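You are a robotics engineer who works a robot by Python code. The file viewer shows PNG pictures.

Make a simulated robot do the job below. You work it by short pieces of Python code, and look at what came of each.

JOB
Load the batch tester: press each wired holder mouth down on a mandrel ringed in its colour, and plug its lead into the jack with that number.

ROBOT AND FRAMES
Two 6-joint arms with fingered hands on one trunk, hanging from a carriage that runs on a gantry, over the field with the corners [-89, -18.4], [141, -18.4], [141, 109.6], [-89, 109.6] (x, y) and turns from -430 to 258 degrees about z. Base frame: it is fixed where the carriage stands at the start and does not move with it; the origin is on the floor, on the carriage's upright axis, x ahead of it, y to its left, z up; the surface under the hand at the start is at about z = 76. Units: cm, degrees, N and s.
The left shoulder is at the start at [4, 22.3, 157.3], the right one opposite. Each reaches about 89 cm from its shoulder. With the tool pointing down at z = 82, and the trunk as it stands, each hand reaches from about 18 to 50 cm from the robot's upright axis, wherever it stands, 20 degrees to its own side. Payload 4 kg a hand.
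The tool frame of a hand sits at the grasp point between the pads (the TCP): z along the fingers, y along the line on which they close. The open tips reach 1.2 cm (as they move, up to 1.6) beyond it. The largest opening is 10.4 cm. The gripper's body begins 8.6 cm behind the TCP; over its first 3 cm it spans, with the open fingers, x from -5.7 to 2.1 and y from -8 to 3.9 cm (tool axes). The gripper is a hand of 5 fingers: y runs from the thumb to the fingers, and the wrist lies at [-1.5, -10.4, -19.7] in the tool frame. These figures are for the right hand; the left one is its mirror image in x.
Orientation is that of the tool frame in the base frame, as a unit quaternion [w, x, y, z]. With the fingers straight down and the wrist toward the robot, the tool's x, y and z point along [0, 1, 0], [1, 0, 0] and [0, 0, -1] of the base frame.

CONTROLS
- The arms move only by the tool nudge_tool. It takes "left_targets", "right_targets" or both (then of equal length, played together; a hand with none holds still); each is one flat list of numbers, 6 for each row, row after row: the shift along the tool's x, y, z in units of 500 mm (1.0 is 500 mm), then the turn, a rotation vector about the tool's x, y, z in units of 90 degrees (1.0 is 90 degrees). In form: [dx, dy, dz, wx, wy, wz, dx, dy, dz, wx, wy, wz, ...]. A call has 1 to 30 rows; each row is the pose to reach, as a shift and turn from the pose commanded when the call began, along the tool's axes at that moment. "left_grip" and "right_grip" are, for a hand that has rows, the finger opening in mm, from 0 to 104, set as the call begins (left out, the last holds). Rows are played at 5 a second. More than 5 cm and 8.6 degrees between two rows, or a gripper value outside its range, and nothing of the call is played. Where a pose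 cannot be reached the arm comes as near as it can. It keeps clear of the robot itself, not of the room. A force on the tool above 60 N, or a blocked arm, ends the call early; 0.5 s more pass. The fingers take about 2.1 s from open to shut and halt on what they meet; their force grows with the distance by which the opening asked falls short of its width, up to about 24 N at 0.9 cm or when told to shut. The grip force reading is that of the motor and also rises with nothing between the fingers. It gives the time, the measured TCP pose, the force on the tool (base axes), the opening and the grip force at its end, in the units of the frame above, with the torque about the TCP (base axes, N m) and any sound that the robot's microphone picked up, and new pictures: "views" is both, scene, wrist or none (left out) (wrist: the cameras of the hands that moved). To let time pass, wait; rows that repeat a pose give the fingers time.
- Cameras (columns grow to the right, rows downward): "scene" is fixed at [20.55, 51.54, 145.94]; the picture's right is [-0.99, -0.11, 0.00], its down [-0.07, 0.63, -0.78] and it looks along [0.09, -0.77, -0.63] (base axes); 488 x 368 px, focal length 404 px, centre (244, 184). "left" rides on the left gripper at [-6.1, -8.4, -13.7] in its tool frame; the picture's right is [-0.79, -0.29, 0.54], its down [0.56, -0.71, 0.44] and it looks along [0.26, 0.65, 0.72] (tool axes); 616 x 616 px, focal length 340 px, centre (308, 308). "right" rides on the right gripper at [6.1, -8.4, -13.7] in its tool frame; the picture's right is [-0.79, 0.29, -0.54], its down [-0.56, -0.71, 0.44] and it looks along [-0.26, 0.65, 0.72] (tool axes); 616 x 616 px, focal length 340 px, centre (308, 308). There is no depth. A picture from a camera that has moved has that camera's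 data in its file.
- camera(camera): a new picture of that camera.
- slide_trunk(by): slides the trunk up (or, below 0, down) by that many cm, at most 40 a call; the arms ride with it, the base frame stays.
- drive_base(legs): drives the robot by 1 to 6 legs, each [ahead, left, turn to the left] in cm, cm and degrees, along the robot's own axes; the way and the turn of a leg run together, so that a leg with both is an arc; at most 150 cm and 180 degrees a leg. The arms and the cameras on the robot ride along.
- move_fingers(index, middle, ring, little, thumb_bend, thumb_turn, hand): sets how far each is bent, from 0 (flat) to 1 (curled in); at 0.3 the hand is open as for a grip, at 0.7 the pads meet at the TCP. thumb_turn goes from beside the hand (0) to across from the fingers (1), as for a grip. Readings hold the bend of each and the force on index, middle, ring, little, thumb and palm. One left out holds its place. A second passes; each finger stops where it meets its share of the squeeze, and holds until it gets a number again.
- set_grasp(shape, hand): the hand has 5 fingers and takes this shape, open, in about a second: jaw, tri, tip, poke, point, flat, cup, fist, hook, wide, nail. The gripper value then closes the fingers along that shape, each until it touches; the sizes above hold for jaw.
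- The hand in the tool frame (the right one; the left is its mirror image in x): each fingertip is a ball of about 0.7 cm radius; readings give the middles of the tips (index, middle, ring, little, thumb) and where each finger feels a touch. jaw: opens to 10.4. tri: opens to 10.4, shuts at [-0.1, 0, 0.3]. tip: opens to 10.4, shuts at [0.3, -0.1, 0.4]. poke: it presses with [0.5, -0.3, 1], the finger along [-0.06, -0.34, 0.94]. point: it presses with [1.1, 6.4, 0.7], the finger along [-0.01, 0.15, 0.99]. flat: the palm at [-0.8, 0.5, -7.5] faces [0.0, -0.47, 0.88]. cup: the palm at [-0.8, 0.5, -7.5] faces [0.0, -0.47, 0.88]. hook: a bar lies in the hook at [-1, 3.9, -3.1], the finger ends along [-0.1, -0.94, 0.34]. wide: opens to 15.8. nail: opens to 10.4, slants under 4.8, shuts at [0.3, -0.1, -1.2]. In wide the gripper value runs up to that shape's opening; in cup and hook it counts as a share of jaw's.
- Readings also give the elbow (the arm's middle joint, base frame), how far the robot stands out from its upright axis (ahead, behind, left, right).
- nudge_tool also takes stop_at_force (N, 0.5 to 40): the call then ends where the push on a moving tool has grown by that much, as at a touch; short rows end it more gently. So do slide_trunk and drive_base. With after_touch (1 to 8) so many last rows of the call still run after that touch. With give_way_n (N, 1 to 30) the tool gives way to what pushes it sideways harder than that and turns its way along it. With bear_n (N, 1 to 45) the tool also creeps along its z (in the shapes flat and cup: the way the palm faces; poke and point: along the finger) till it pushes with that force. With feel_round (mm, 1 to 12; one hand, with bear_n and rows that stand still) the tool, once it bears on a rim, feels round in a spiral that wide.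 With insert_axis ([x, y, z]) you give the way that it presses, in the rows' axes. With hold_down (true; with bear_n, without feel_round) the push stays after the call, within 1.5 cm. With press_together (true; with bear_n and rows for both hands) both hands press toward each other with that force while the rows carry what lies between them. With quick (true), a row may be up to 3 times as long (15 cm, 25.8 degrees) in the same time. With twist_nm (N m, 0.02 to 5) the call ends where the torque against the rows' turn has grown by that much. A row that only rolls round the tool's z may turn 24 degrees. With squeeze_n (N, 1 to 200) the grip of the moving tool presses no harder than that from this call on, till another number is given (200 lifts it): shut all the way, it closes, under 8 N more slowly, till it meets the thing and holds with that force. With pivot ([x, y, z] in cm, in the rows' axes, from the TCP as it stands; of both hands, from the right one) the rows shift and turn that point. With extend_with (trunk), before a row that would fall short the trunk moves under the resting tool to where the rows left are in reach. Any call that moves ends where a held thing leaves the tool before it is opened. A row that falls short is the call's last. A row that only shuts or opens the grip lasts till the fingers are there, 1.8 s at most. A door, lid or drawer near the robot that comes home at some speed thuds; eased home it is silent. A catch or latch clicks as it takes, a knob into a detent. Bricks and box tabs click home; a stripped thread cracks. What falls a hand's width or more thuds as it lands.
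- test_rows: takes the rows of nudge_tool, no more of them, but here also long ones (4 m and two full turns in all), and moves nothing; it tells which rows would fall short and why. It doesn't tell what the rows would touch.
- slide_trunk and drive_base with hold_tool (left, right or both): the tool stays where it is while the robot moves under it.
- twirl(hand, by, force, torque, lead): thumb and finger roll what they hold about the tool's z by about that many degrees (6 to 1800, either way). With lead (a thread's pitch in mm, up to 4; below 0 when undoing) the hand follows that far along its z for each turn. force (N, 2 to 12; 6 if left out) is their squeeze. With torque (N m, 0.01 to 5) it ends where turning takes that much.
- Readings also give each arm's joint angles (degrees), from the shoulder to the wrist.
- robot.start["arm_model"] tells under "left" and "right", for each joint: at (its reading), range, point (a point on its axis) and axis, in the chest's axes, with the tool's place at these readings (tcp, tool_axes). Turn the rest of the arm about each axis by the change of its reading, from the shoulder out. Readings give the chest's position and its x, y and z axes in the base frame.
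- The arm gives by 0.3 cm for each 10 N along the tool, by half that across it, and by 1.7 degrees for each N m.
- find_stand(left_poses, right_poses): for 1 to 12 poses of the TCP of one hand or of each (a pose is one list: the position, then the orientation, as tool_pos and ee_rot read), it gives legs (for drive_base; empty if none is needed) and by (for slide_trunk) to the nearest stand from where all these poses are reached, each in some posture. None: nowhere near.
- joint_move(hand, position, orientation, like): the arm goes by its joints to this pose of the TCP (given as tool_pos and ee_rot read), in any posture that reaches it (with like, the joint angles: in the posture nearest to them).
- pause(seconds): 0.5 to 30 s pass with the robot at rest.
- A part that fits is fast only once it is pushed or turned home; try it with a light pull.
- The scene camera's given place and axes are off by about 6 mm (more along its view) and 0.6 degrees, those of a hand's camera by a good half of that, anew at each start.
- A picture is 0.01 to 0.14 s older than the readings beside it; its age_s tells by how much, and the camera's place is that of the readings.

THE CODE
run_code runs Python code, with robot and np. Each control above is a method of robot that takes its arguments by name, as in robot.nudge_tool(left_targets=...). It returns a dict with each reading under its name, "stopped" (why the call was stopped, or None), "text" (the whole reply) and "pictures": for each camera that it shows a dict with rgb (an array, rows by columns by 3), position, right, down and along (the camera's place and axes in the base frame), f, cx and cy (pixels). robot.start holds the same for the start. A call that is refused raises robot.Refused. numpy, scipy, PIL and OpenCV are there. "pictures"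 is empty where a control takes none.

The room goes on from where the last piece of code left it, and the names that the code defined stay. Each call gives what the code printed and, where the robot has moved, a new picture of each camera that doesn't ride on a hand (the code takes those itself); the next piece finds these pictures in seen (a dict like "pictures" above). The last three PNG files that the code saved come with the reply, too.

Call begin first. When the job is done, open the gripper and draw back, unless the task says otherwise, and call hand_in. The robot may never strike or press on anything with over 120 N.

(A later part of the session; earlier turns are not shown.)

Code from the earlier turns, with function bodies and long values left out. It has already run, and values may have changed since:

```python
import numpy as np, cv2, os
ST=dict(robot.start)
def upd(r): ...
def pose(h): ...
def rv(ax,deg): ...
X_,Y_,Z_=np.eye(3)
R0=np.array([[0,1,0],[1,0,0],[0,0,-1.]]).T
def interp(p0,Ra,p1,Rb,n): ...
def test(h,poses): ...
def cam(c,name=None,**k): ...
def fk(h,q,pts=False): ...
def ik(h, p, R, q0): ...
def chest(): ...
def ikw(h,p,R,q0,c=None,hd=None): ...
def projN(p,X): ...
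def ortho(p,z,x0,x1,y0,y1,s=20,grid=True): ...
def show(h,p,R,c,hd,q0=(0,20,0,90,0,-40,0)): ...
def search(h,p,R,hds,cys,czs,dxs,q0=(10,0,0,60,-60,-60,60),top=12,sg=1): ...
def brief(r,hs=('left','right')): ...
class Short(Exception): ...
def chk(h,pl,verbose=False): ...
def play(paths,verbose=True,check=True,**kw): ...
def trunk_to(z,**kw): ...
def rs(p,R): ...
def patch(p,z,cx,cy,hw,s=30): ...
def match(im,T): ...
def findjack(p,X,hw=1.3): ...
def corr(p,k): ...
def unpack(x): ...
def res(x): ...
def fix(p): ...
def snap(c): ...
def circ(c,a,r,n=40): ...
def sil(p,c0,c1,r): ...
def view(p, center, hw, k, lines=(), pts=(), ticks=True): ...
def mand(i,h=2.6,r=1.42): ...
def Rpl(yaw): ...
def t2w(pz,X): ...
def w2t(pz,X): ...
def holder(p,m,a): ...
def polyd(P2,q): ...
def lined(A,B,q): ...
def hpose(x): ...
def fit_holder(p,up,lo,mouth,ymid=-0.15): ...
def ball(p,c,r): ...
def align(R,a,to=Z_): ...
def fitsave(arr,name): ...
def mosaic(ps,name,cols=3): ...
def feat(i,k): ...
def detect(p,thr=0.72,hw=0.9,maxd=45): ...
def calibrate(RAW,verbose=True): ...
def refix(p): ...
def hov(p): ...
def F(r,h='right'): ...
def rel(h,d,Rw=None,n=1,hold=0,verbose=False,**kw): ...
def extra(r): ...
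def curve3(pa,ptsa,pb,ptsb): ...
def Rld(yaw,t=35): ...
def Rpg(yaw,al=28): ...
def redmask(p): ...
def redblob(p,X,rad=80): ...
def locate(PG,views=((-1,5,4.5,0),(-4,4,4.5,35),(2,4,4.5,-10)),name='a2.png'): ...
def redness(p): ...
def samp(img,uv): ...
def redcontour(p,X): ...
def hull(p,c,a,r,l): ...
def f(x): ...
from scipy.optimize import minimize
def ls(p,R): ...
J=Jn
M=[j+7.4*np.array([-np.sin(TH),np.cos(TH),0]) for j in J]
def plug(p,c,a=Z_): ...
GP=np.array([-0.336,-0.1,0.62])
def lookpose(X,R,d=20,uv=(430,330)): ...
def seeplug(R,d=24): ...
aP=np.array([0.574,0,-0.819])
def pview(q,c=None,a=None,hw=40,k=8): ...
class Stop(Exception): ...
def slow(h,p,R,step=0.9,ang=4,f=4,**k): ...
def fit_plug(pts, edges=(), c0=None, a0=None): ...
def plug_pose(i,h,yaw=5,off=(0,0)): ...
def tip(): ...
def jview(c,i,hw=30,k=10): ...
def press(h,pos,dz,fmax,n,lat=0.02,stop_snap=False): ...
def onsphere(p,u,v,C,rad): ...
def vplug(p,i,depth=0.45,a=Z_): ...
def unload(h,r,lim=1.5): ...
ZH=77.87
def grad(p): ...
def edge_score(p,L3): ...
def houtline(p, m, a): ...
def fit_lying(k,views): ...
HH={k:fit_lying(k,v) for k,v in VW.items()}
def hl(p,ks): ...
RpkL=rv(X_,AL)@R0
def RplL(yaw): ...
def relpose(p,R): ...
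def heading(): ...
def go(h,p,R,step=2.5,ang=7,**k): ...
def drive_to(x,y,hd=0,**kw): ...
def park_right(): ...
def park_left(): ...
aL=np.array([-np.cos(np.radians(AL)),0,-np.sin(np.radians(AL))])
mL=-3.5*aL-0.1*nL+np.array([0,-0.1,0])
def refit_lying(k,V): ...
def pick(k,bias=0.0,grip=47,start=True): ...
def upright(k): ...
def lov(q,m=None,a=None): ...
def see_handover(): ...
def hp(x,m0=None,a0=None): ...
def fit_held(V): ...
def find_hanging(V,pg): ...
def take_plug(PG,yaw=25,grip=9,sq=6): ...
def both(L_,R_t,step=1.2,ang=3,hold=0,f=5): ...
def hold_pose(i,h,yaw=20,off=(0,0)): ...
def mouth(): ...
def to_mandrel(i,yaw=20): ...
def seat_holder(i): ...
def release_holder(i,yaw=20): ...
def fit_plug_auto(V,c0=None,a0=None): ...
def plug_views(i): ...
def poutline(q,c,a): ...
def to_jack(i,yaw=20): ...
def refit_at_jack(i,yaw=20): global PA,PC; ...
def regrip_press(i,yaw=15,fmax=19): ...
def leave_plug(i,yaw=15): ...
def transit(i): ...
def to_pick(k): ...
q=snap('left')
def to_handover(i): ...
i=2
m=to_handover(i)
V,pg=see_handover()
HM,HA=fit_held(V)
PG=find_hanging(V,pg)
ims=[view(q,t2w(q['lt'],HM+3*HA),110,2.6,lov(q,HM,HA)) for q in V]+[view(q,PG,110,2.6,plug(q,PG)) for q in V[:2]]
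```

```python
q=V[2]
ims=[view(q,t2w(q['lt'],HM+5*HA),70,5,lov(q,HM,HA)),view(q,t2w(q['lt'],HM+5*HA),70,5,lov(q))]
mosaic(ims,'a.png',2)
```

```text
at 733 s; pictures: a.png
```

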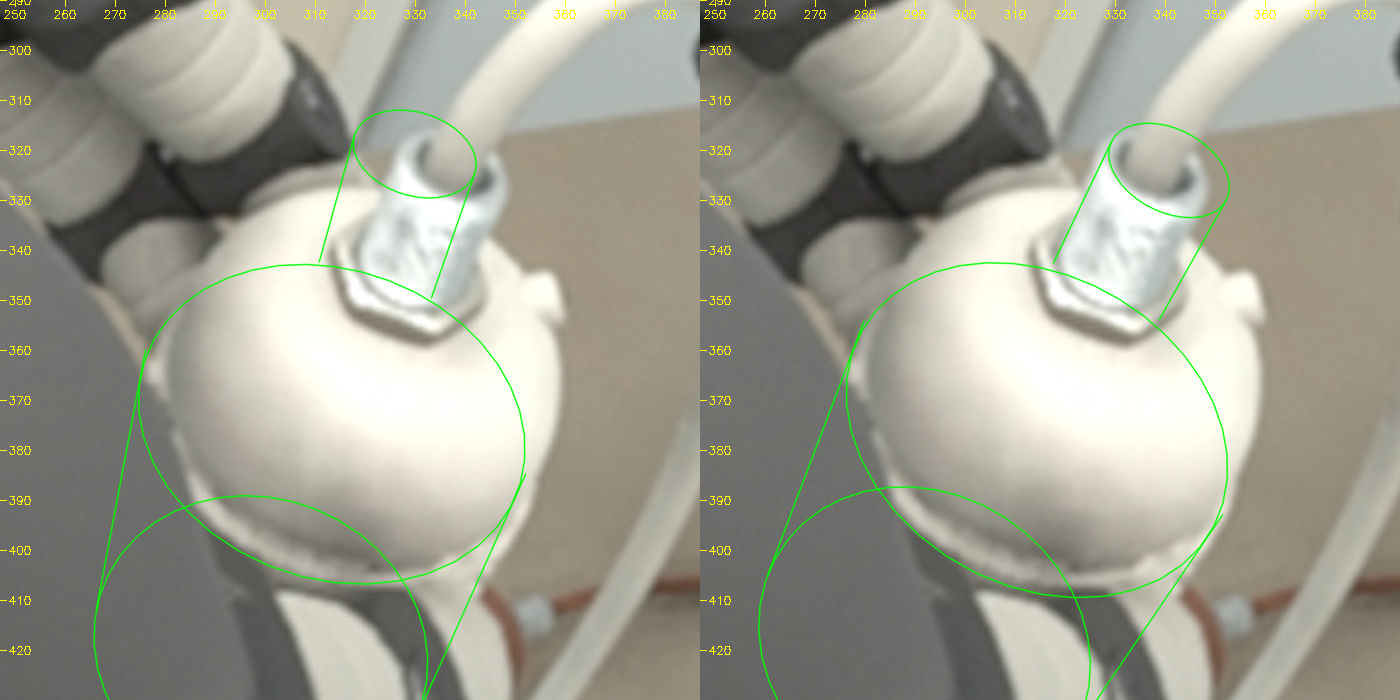

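```python
def fit_held(V,verbose=True):
    def sc_(x):
        m,a=hp(x[:5]); s=0
        for q in V:
            mw=t2w(q['lt'],m); aw=q['lt'][1]@a
            if q['c']=='left':
                C=circ(mw+7.45*aw,aw,0.47,16)
                S=[np.linspace(l[0],l[-1],8) for l in sil(q,mw+6.4*aw,mw+7.4*aw,0.48)]
                B=[np.linspace(l[0],l[-1],8) for l in sil(q,mw+3.6*aw,mw+4.8*aw,1.85)]
                s+=1.0*(sum(edge_score(q,l).sum() for l in S+B)+edge_score(q,C).sum())
            else:
                L=houtline(q,mw+x[5:8],aw); s+=sum(edge_score(q,l).sum() for l in L)
        return -s+0.02*((x[0]/.2)**2+(x[1]/.25)**2+(x[2]/.3)**2+(x[3]/4)**2+(x[4]/5)**2)+0.05*np.sum((x[5:8]/0.15)**2)
    rng=np.random.default_rng(0); sg=np.array([.15,.2,.15,2.5,3,.1,.1,.1]); res=[]
    for n in range(14):
        x0=rng.normal(size=8)*sg*(n>0) if n<12 else min(res,key=lambda s:s.fun).x
        res.append(minimize(sc_,x0,method='Nelder-Mead',options=dict(initial_simplex=x0+np.vstack([np.zeros(8),np.diag(sg)]),xatol=.02,fatol=.005,maxfev=700)))
    res.sort(key=lambda s:s.fun)
    for b in res[:4]: print('held: y,n,axial,tilt y,tilt n,shift',b.x,round(b.fun,2))
    global HSH; HSH=res[0].x[5:8]
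    return hp(res[0].x[:5])
import time; t0=time.time()
HM,HA=fit_held(V); print(time.time()-t0)
def held_views(V):
    o=[]
    for q in V:
        sh=0 if q['c']=='left' else HSH
        o.append(view(q,t2w(q['lt'],HM+4*HA),80,3.6,holder(q,t2w(q['lt'],HM)+sh,q['lt'][1]@HA)))
    return o
mosaic(held_views(V),'a.png',3)
```

```text
held: y,n,axial,tilt y,tilt n,shift [ 0.02 -0.22 -0.12  3.3   2.23  0.15  0.09 -0.04] -17.28
held: y,n,axial,tilt y,tilt n,shift [ 0.01 -0.2  -0.12  3.42  1.94  0.16  0.05 -0.03] -17.19
held: y,n,axial,tilt y,tilt n,shift [ 0.01 -0.2  -0.11  3.47  2.03  0.16 -0.01 -0.02] -17.13
held: y,n,axial,tilt y,tilt n,shift [ 0.18 -0.33 -0.07  1.36  3.82 -0.04  0.17 -0.08] -17.06
9.071012020111084
at 733 s; pictures: a.png
```

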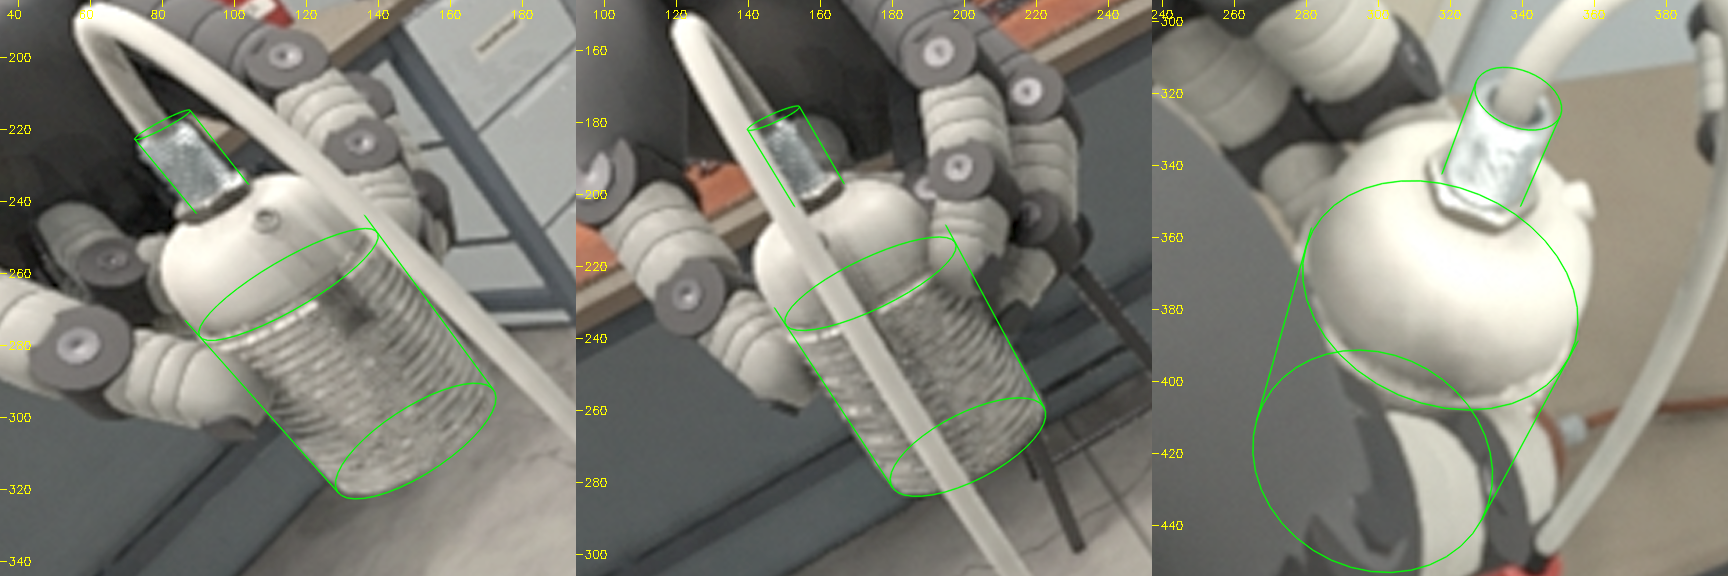

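```python
ims=take_plug(PG); mosaic(ims,'a.png',3); print(GP,aP)
```

```text
pre-grip offset px [-0.66  0.87]
t=739.6 stop=None
  right: p=[39.81, -8.56, 90.17] F=[0.04, 0.0, -0.01] T=[-0.05, -0.03, 0.02] w=1.05 gf=3.6 ff=[1.3, 1.2, 0.0, 0.0, 2.4, 0.0] j=[12, -9, 0, 82, 35, -72, -18]
  !! right_touch: [[0.29, 0.54, 0.23], [-0.71, 0.59, 0.61], None, None, [-0.05, -0.78, 0.32]]
[[0.6, 1.08, 0.41], [-1.06, 1.14, 0.33], [-2.73, -0.65, -6.25], [-4.23, -0.86, -6.71], [0.0, -1.34, 0.23]]
[-0.34 -0.1   0.62] [ 0.57  0.   -0.82]
at 740 s; pictures: scene, a.png
```

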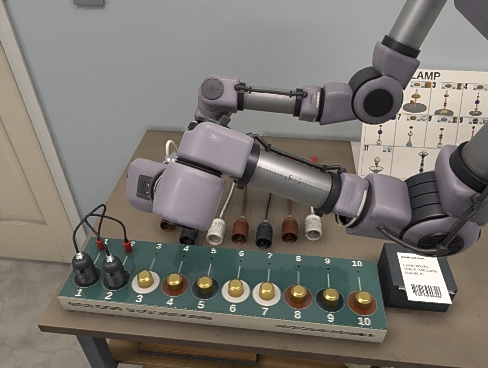

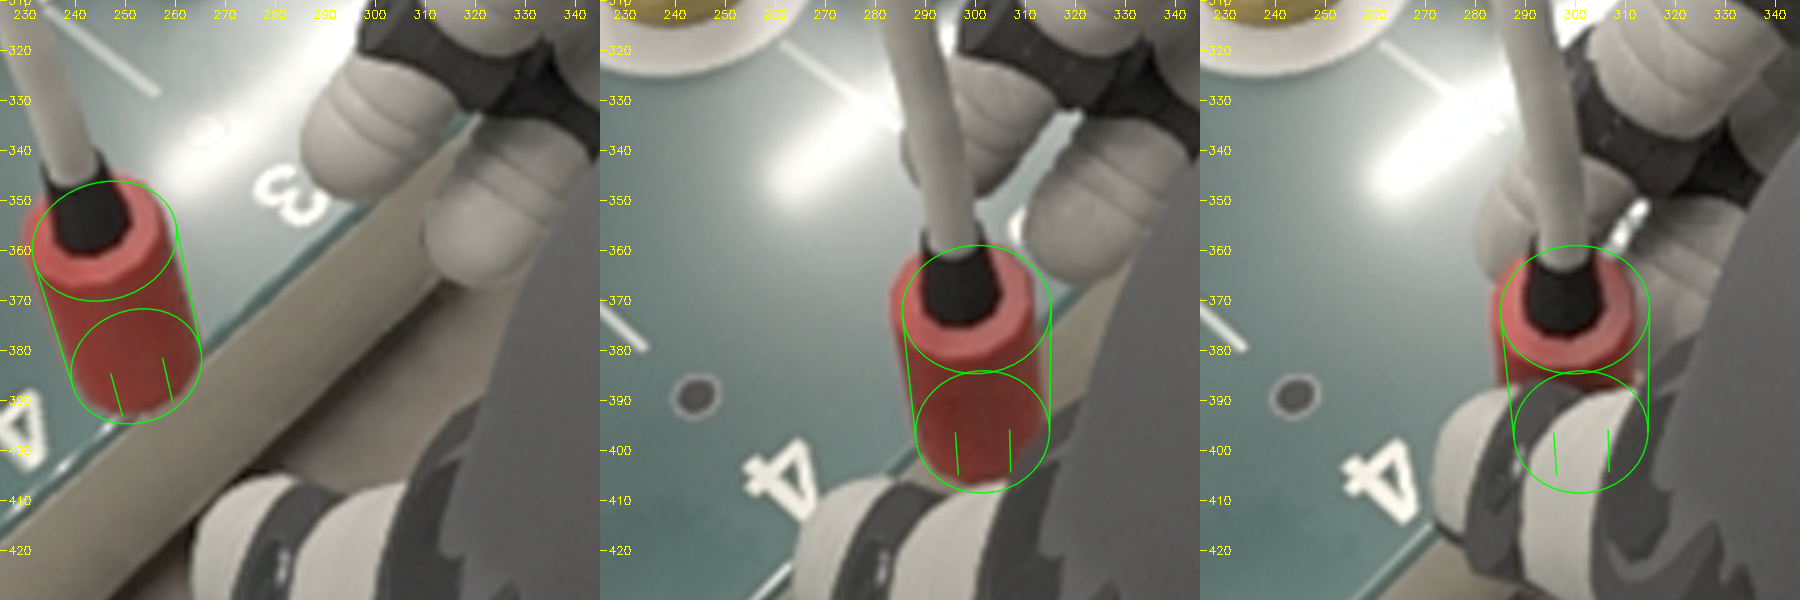

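```python
r=rel('right',(0,0,0),hold=3,right_grip=5,squeeze_n=5,verbose=True)
r=to_mandrel(i)
def mviews(i):
    o=[]
    for c,hw,k in (('scene',30,10),('right',75,4),('left',100,3)):
        q=snap(c); q['lt']=pose('left'); o.append(view(q,M[i]+[0,0,3],hw,k,lov(q,HM,HA)+[(l,(255,0,255)) for l in mand(q,M[i])] ))
    o.append(view(snap('right'),(285,370),60,5))
    return o
print(ST['right_finger forces'],ST['right_gripper_width'])
```

```text
t=740.6 stop=None
  right: p=[39.81, -8.56, 90.17] F=[0.04, 0.02, -0.1] T=[0.01, -0.01, -0.01] w=0.99 gf=5.0 ff=[2.3, 2.0, 0.0, 0.0, 4.3, 0.0] j=[12, -9, 0, 82, 35, -72, -18]
  !! right_touch: [[0.43, 0.76, 0.22], [-0.69, 0.64, 0.57], None, None, [0.01, -0.72, 0.36]]
t=754.2 stop=None
  left: p=[45.92, 5.41, 87.1] F=[-0.2, -0.03, -0.11] T=[-0.01, 0.03, 0.03] w=2.82 gf=16.8 ff=[7.5, 7.5, 0.0, 0.1, 14.1, 0.1] j=[3, -9, 0, 87, 27, -37, 18]
  !! left_touch: [[-0.59, 1.68, 0.25], [0.88, 1.81, 0.39], None, None, [0.12, -1.8, 0.21]]
[-0.09 -0.05  2.51]
[2.5, 1.9, 0.0, 0.1, 4.7, 0.0] 0.94
at 754 s; pictures: scene
```

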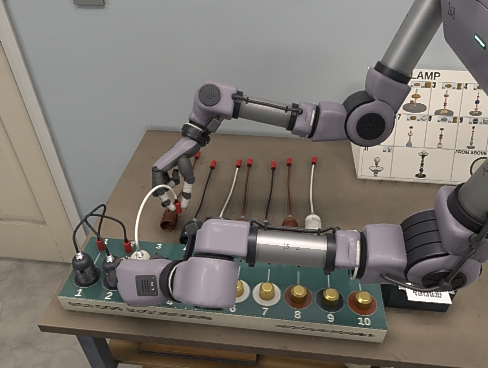

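```python
def mviews(i):
    o=[]
    for c,hw,k in (('right',75,4),('left',75,4)):
        q=snap(c); q['lt']=pose('left'); o.append(view(q,M[i]+[0,0,5 if c=='right' else 7],hw,k,lov(q,HM,HA)+[(l,(255,0,255)) for l in mand(i,2.2)] ))
    o.append(view(snap('right'),(285,370),60,5))
    return o
mosaic(mviews(i),'a.png',3)
```

```text
at 754 s; pictures: a.png
```

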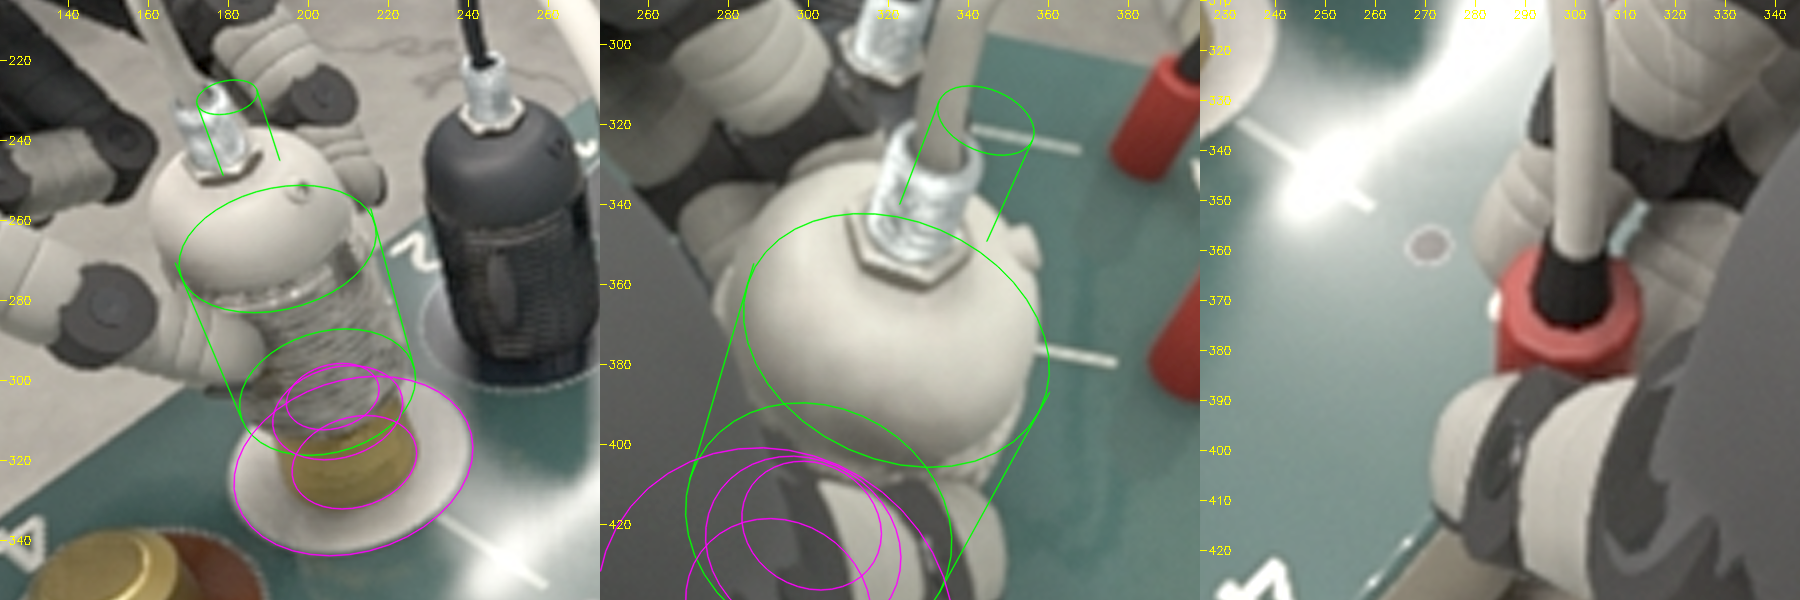

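```python
print(pose('left')[0]); r=upd(robot.pause(seconds=0.5)); print(pose('left')[0], mouth()-M[i])
w=snap('right'); w['lt']=pose('left'); q=snap('left'); q['lt']=q['tool']; print(q['tool'][0])
V2=[w,q]; HM0,HA0=HM,HA
HM,HA=fit_held(V2); print(mouth()-M[i], pose('left')[1]@HA)
ims=held_views(V2)+[view(w,M[i]+[0,0,2],48,6,[(l,(255,0,255)) for l in mand(i,2.2)])]
mosaic(ims,'a.png',3)
```

```text
[45.92  5.41 87.1 ]
[45.92  5.41 87.11] [-0.09 -0.05  2.52]
[45.92  5.41 87.11]
held: y,n,axial,tilt y,tilt n,shift [ 0.05  0.15 -0.17  1.25  4.42 -0.    0.08  0.06] -10.55
held: y,n,axial,tilt y,tilt n,shift [ 0.06  0.15 -0.17  1.23  4.4  -0.01  0.08  0.06] -10.54
held: y,n,axial,tilt y,tilt n,shift [ 0.03  0.16 -0.15  1.32  4.01 -0.01  0.07  0.14] -10.4
held: y,n,axial,tilt y,tilt n,shift [-0.04  0.27  0.18 -2.14  5.98 -0.09  0.   -0.17] -10.16
[-0.03  0.23  2.49] [-0.05  0.02  1.  ]
at 755 s; pictures: scene, a.png
```

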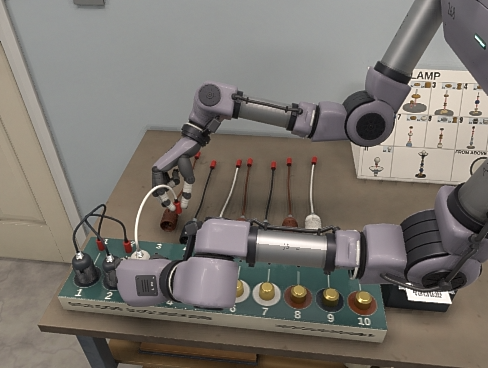

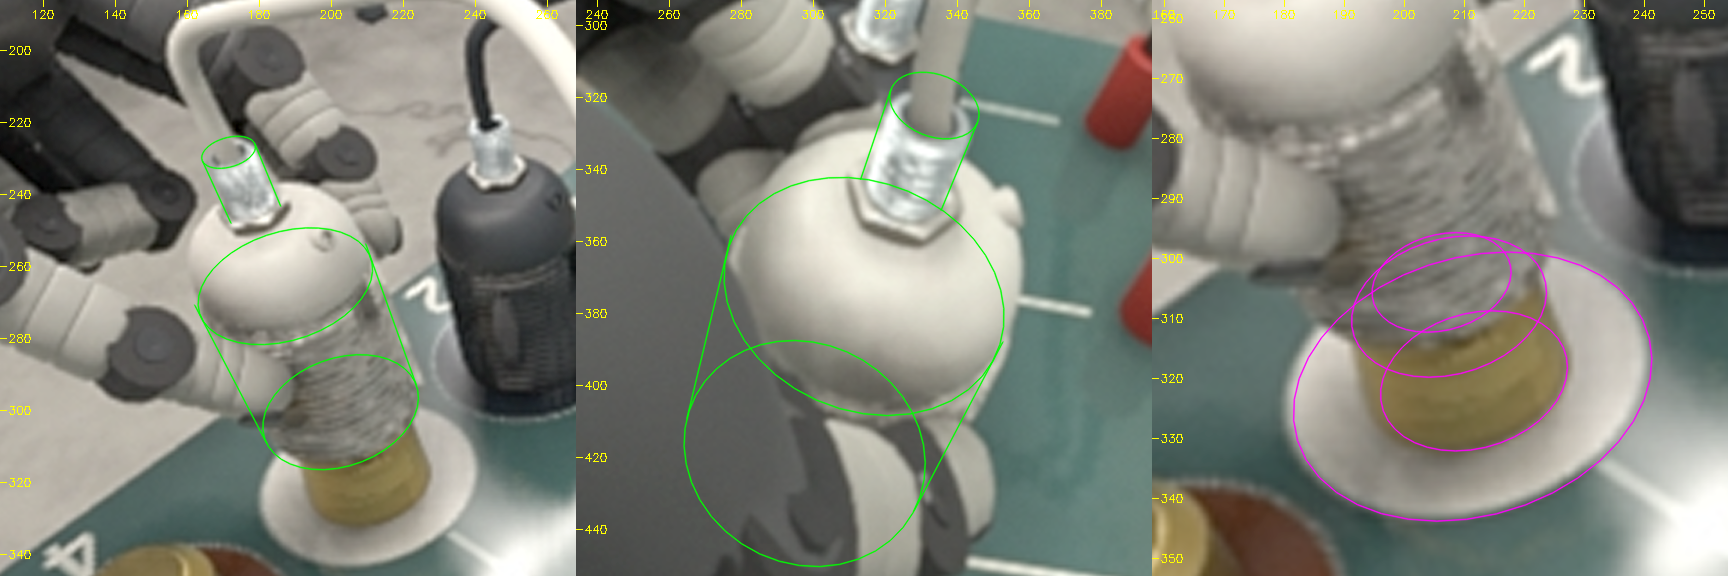

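```python
rr=robot.camera(camera='left'); print([k for k in rr.keys()][:30])
slow('left',*hold_pose(i,2.5,20),step=0.5,hold=3); print(mouth()-M[i])
r=seat_holder(i)
mosaic(mviews(i),'a.png',3)
```

```text
['stopped', 'text', 'taken', 'pictures']
t=755.7 stop=None
  left: p=[46.15, 5.14, 87.06] F=[-0.12, 0.19, -0.39] T=[0.04, 0.04, 0.03] w=2.95 gf=17.2 ff=[7.3, 7.5, 0.0, 0.0, 14.1, 0.1] j=[4, -11, 0, 87, 21, -39, 23]
  !! left_touch: [[-0.64, 1.68, 0.18], [0.84, 1.75, 0.41], None, None, [0.07, -1.79, 0.24]]
[0.01 0.02 2.44]
0 [ 0.02 -0.11  2.2 ] [-0.11  0.25 -0.76] [7.4, 7.5, 0.0, 0.0, 14.1] 2.95  
1 [-0.03  0.02  1.93] [ 0.06  0.19 -0.12] [7.4, 7.6, 0.1, 0.0, 14.0] 2.95  
2 [0.04 0.11 1.53] [-0.14  0.46 -0.39] [7.3, 7.5, 0.0, 0.1, 14.1] 2.95  
3 [-0.12  0.03  1.3 ] [-0.3   0.03 -0.01] [7.3, 7.8, 0.0, 0.1, 14.6] 2.98  
4 [-0.17  0.12  1.02] [-0.82  0.52  2.27] [9.8, 10.6, 0.1, 0.0, 20.3] 2.95  
0 [-0.11  0.16  0.78] [-0.46  0.1   1.95] [7.4, 8.2, 0.0, 0.0, 15.6] 2.97  
1 [-0.11  0.12  0.58] [-0.6  -0.03  1.54] [6.6, 7.7, 0.0, 0.0, 14.7] 2.91  
2 [-0.14  0.01  0.41] [-0.72 -0.4   3.43] [9.9, 10.9, 0.1, 0.0, 20.9] 2.95  
3 [-0.05  0.09  0.37] [-1.57 -0.28  5.55] [10.1, 10.9, 0.0, 0.0, 21.5] 2.9  
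4 [-0.05  0.14  0.22] [-1.91 -0.73  7.34] [10.7, 11.6, 0.0, 0.1, 22.8] 2.94  
5 [-0.07  0.24  0.03] [-0.86 -0.86  7.32] [10.7, 12.3, 0.0, 0.0, 22.9] 2.94  
6 [ 0.08  0.03 -0.2 ] [-1.05 -0.33  8.52] [9.9, 12.6, 0.1, 0.1, 22.7] 2.91  [('heard', 'snap')]
0 [ 0.1   0.01 -0.23] [-2.08 -0.81 11.36] [10.2, 12.3, 0.0, 0.0, 23.2] 2.94  
1 [ 0.05 -0.06 -0.27] [-1.84 -0.67 14.2 ] [10.5, 12.3, 0.0, 0.0, 23.3] 2.94  
unloaded [ 1.41  0.07 -1.06]
at 776 s; pictures: scene, a.png
```

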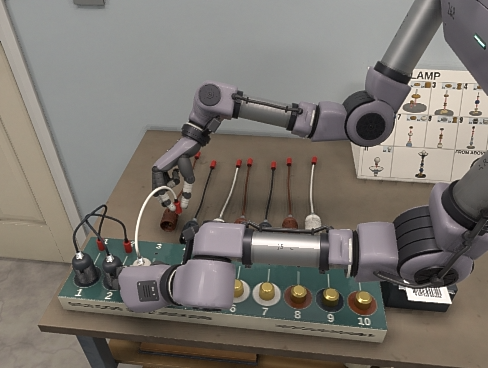

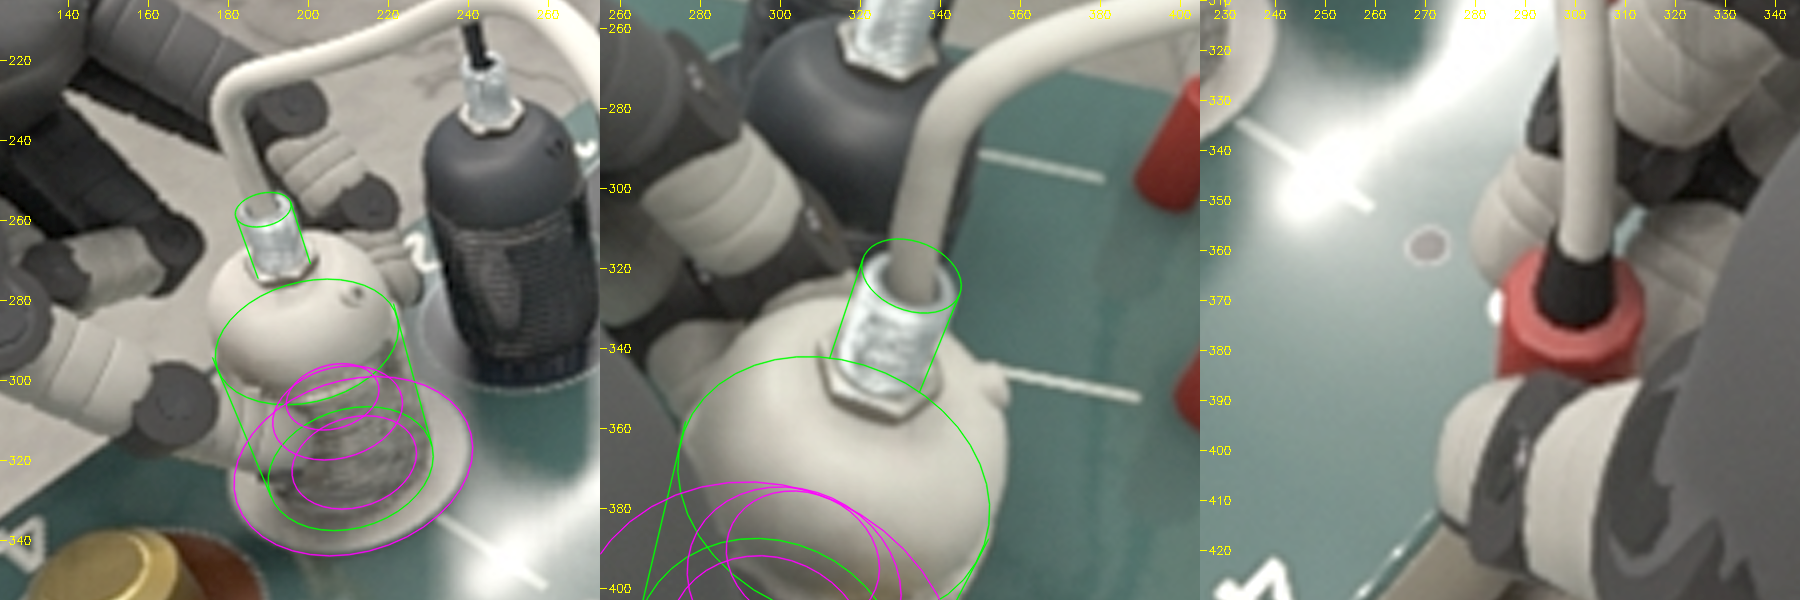

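```python
def fresh(): return upd(robot.pause(seconds=0.5))
def see_handover():
    fresh(); m=t2w(pose('left'),mL); V=[]; pg=m+[-0.8,-6,-9.3]
    for pp,R in ((m+[-4,-15,-1],Rld(5,55)),(m+[2,-15,-1],Rld(45,55))):
        go('right',pp,R,hold=3); fresh(); q=snap('right'); q['lt']=pose('left'); V.append(q)
    q=snap('left'); q['lt']=q['tool']; V.append(q)
    return V,pg
release_holder(i)
w=snap('right'); im0=view(w,M[i]+[0,0,3],60,5,holder(w,M[i],Z_))
PV=plug_views(i); PC,PA=fit_plug_auto(PV)
print(ST['right_finger forces'],ST['right_gripper_width'])
def pvs(V): return [view(q,t2w(q['rt'],PC),40,7.5,plug(q,t2w(q['rt'],PC),q['rt'][1]@PA)) for q in V]
mosaic([im0]+pvs(PV),'a.png',2)
```

```text
t=800.2 stop=None
  right: p=[37.12, -4.22, 95.58] F=[0.11, -0.01, -0.39] T=[0.04, 0.01, -0.03] w=1.05 gf=4.5 ff=[2.2, 2.3, 0.1, 0.1, 4.2, 0.0] j=[21, -4, 0, 81, 47, -103, -36]
  !! right_touch: [[0.34, 0.58, 0.21], [-0.7, 0.7, 0.5], None, None, [0.05, -0.73, 0.26]]
plug c [-0.25 -0.02  0.59] a [ 0.49  0.09 -0.87] alpha 60.7 ytilt 5.1 tip [-1.35 -0.22  2.54] shifts [ 0.05 -0.06  0.03  0.09] -6.31
[2.2, 2.3, 0.1, 0.1, 4.2, 0.0] 1.05
at 800 s; pictures: scene, a.png
```

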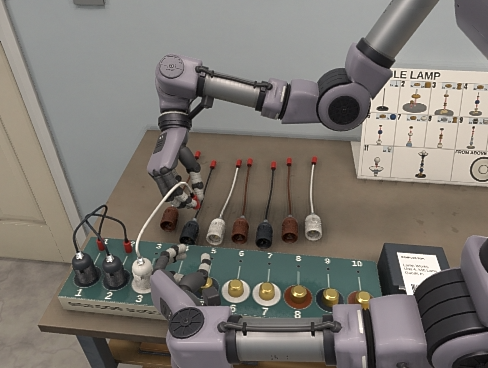

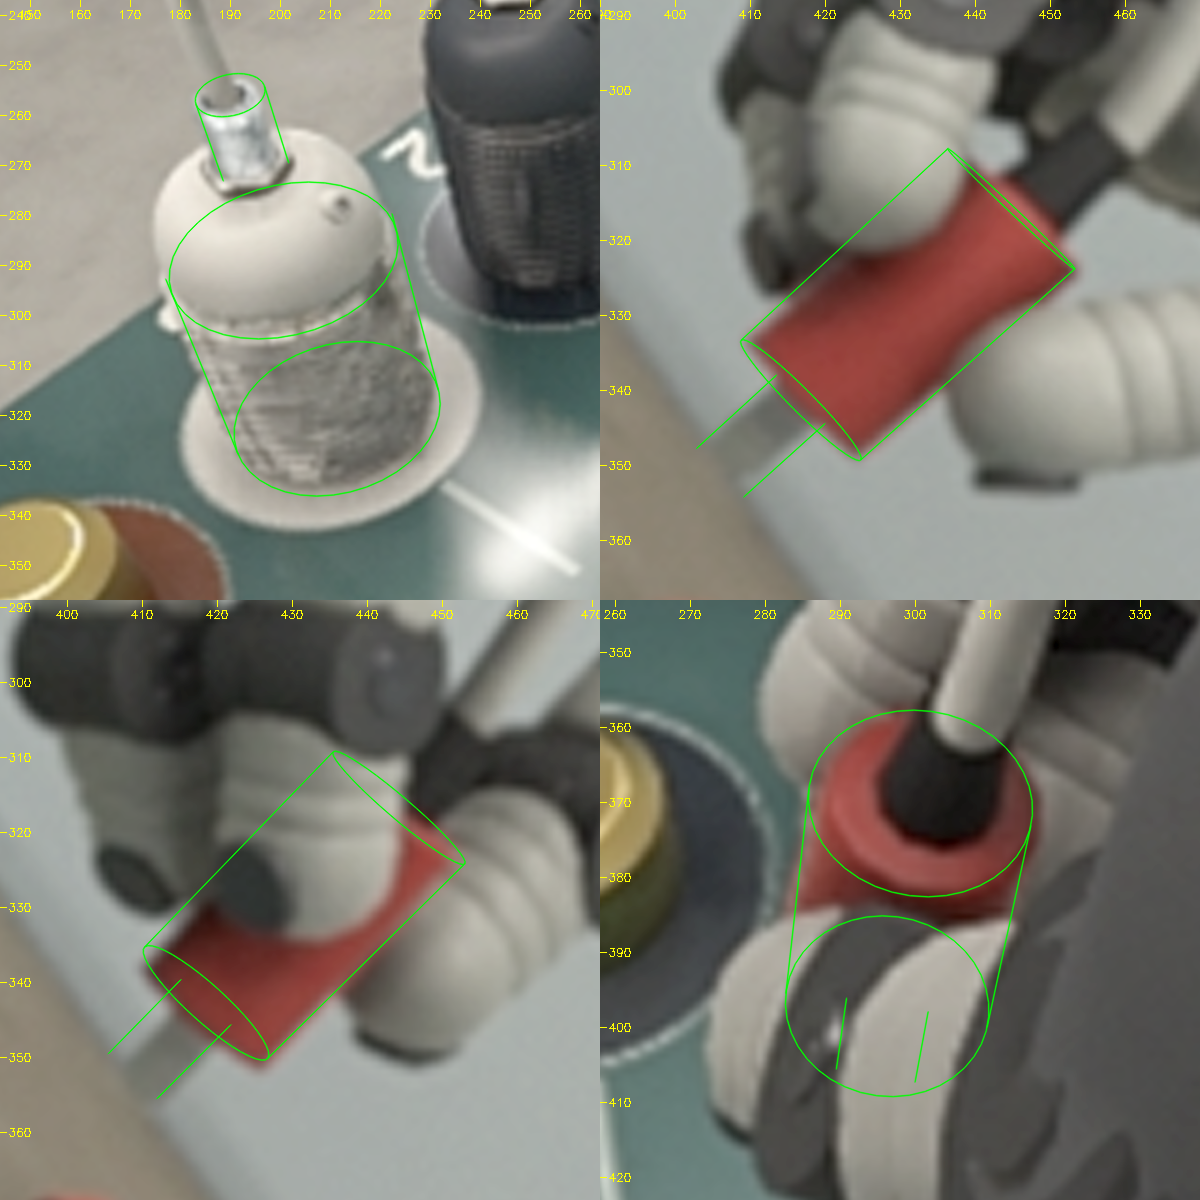

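```python
to_jack(i); fresh()
q,w=refit_at_jack(i); print(tip()-J[i])
mosaic([jview('left',i),jview('scene',i,15,20),jview('right',i,50,6)],'a.png',3)
```

```text
t=820.4 stop=None
  right: p=[45.85, -2.45, 84.71] F=[0.13, -0.72, -0.63] T=[0.04, 0.01, 0.01] w=1.06 gf=4.6 ff=[2.3, 2.6, 0.1, 0.1, 3.7, 0.0] j=[9, 0, 0, 81, 43, -61, -23]
  !! right_touch: [[0.3, 0.75, 0.3], [-0.6, 0.78, 0.38], None, None, [-0.15, -0.58, 0.19]]
[-0.14 -0.14  0.87] [[0.62, 0.97, 0.41], [-0.95, 1.18, 0.36], [-2.68, -0.62, -6.38], [-4.35, -0.8, -6.95], [-0.03, -1.23, 0.22]]
plug c [-0.14  0.16  0.68] a [ 0.22  0.   -0.98] alpha 77.3 ytilt 0.0 tip [-0.63  0.16  2.88] shifts [-0.02 -0.08 -0.06 -0.  ] -3.7
[-0.06  0.74  0.96]
at 822 s; pictures: scene, a.png
```

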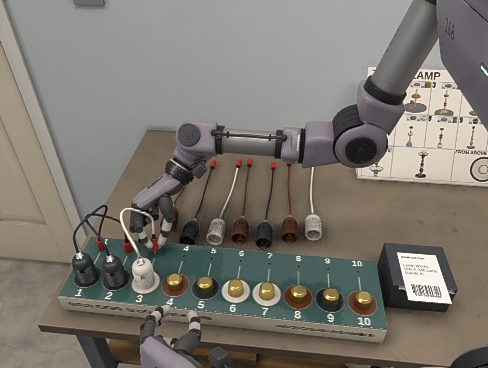

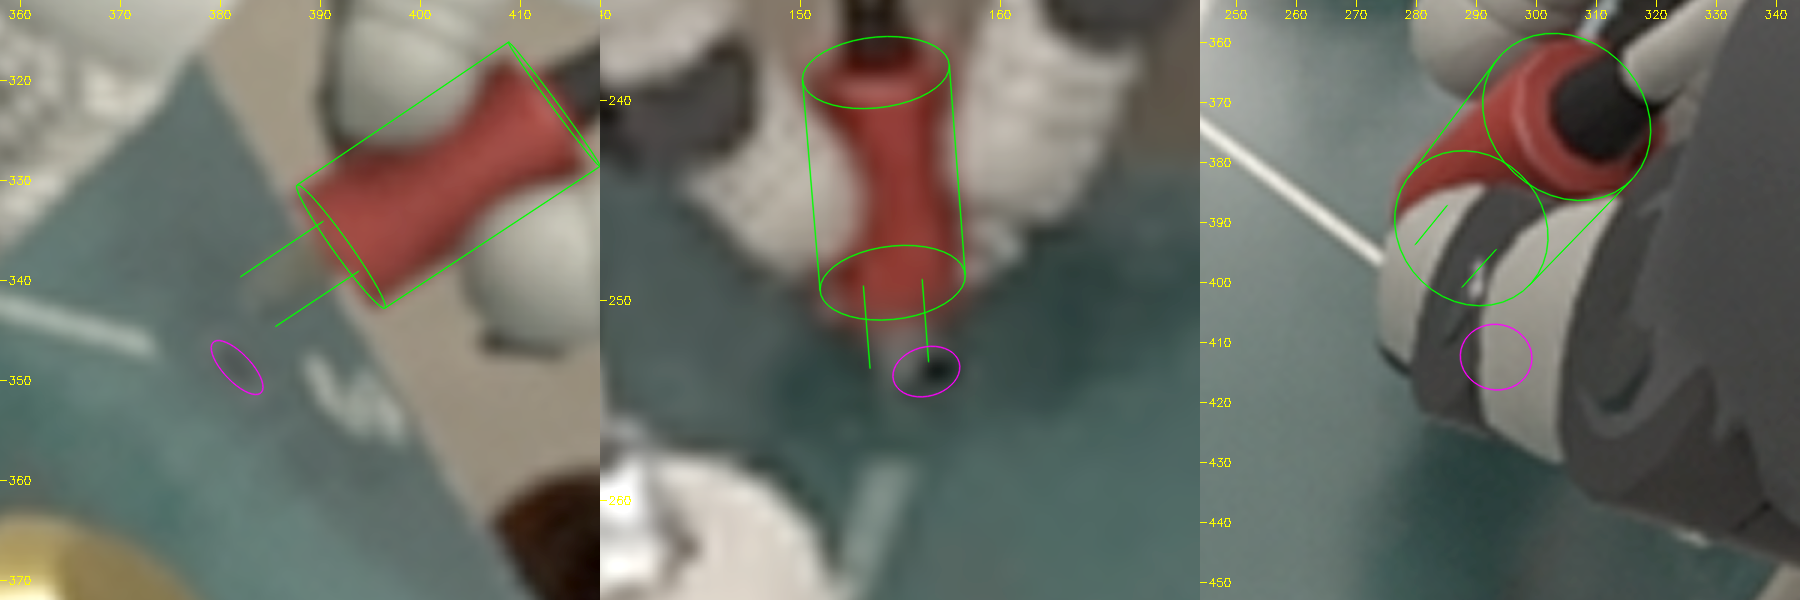

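```python
slow('right',*plug_pose(i,0.7,20),step=0.3,ang=3,hold=3); fresh()
q,w=refit_at_jack(i); print(tip()-J[i], pose('right')[1]@PA)
mosaic([jview('left',i),jview('scene',i,15,20),jview('right',i,50,6)],'a.png',3)
```

```text
t=824.2 stop=None
  right: p=[45.88, -2.28, 84.5] F=[0.42, -0.34, -0.16] T=[0.01, 0.0, -0.03] w=1.06 gf=5.1 ff=[2.3, 2.8, 0.0, 0.0, 3.7, 0.1] j=[8, -9, 0, 85, 16, -63, -21]
  !! right_touch: [[0.29, 0.67, 0.35], [-0.66, 0.7, 0.37], None, None, [-0.16, -0.59, 0.18]]
plug c [-0.28  0.23  0.7 ] a [ 0.15  0.01 -0.99] alpha 81.2 ytilt 0.8 tip [-0.63  0.2   2.92] shifts [ 0.03 -0.07  0.03 -0.01] -4.42
[0.03 0.07 0.57] [ 0.04 -0.06  1.  ]
at 828 s; pictures: scene, a.png
```

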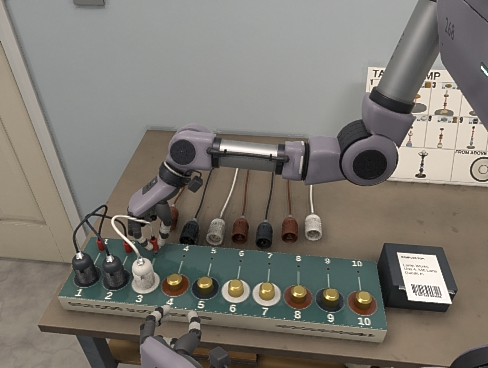

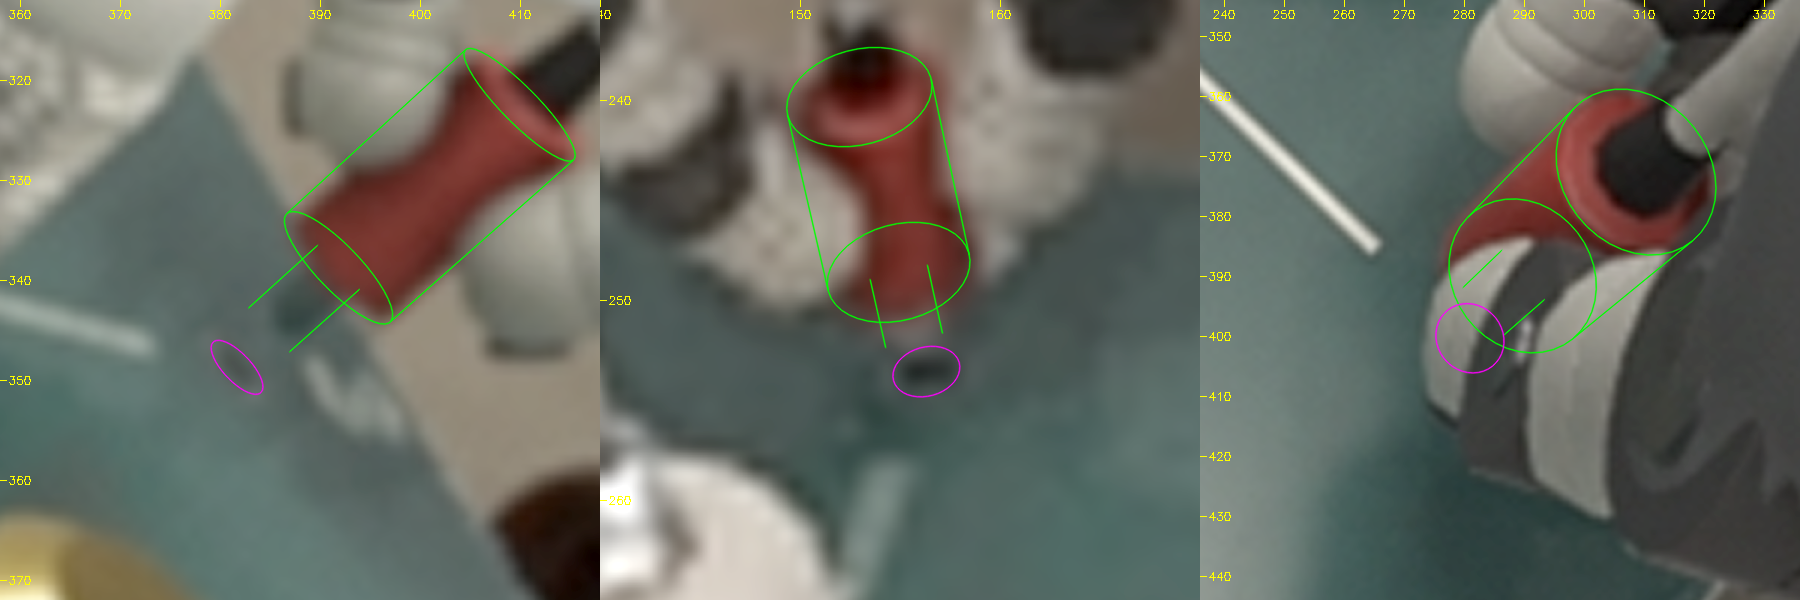

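```python
r,hd=press('right',lambda:tip()-J[i],0.17,1.5,8,lat=0)
mosaic([jview('left',i),jview('scene',i,15,20),jview('right',i,50,6)],'a.png',3)
```

```text
0 [0.14 0.14 0.35] [ 0.19 -0.04 -0.05] [2.2, 2.9, 0.0, 0.1, 3.7] 1.06  
1 [0.11 0.16 0.24] [ 0.04 -0.28  0.01] [2.2, 2.9, 0.0, 0.0, 3.8] 1.06  
2 [ 0.08  0.25 -0.02] [ 0.31 -0.3  -0.15] [2.2, 2.8, 0.0, 0.0, 3.7] 1.06  
3 [ 0.08  0.22 -0.1 ] [-0.29 -0.4   0.27] [2.2, 2.8, 0.0, 0.1, 3.8] 1.06  
4 [ 0.11  0.16 -0.28] [-0.06 -1.02  0.67] [2.0, 3.3, 0.1, 0.0, 3.9] 1.06  
5 [ 0.31  0.16 -0.33] [ 0.01 -0.83  2.71] [2.2, 3.1, 0.0, 0.0, 4.3] 1.05
at 835 s; pictures: scene, a.png
```

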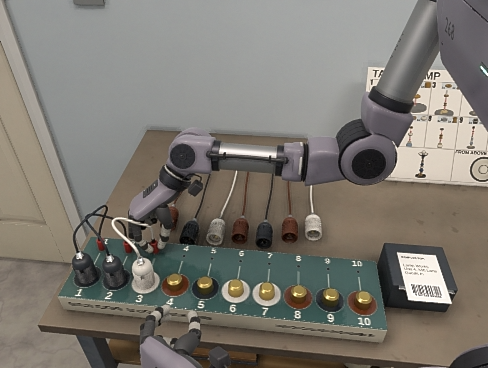

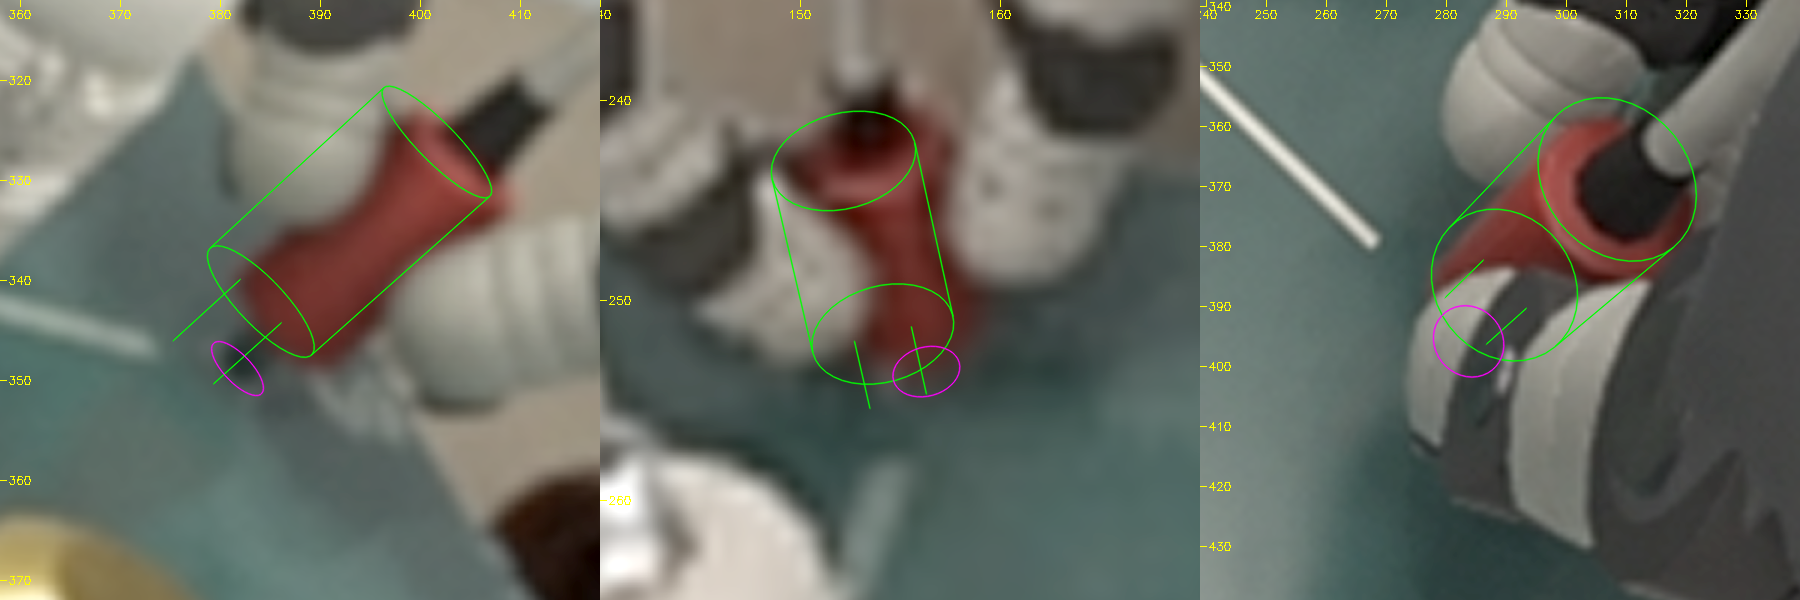

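```python
def press(h,pos,dz,fmax,n,lat=0.02,stop_snap=False,kp=0.0):
    r=None; heard=[]
    for k in range(n):
        f=F(r,h) if r else np.zeros(3); e=pos()
        r=rel(h,(np.clip(f[0]*lat-kp*e[0],-.1,.1),np.clip(f[1]*lat-kp*e[1],-.1,.1),-dz),hold=3)
        ex=extra(r); heard+=[v for k_,v in ex if k_=='heard']
        print(k,pos(),F(r,h),ST[h+'_finger forces'][:5],ST[h+'_gripper_width'],r['stopped'] or '',ex or '')
        if r['stopped'] or np.linalg.norm(F(r,h))>fmax or (stop_snap and heard): break
    return r,heard
r=rel('right',(-0.15,-0.08,0),hold=3,right_grip=0,squeeze_n=14); print(tip()-J[i],F(r),ST['right_finger forces'])
r,hd=press('right',lambda:tip()-J[i],0.17,6,6,lat=0.02,kp=0.4,stop_snap=True)
mosaic([jview('left',i),jview('scene',i,15,20),jview('right',i,50,6)],'a.png',3)
```

```text
[ 0.06  0.02 -0.21] [ 1.37 -0.47  2.59] [7.5, 8.8, 0.0, 0.0, 12.8, 0.0]
0 [ 0.15  0.05 -0.46] [ 1.31 -0.09  4.3 ] [7.7, 8.8, 0.0, 0.0, 13.8] 0.65  
1 [ 0.03  0.07 -0.43] [1.9  0.38 4.87] [7.8, 9.2, 0.0, 0.0, 13.7] 0.65  
2 [ 0.17  0.09 -0.54] [1.41 0.29 6.87] [7.9, 8.9, 0.1, 0.1, 13.9] 0.65
at 839 s; pictures: scene, a.png
```

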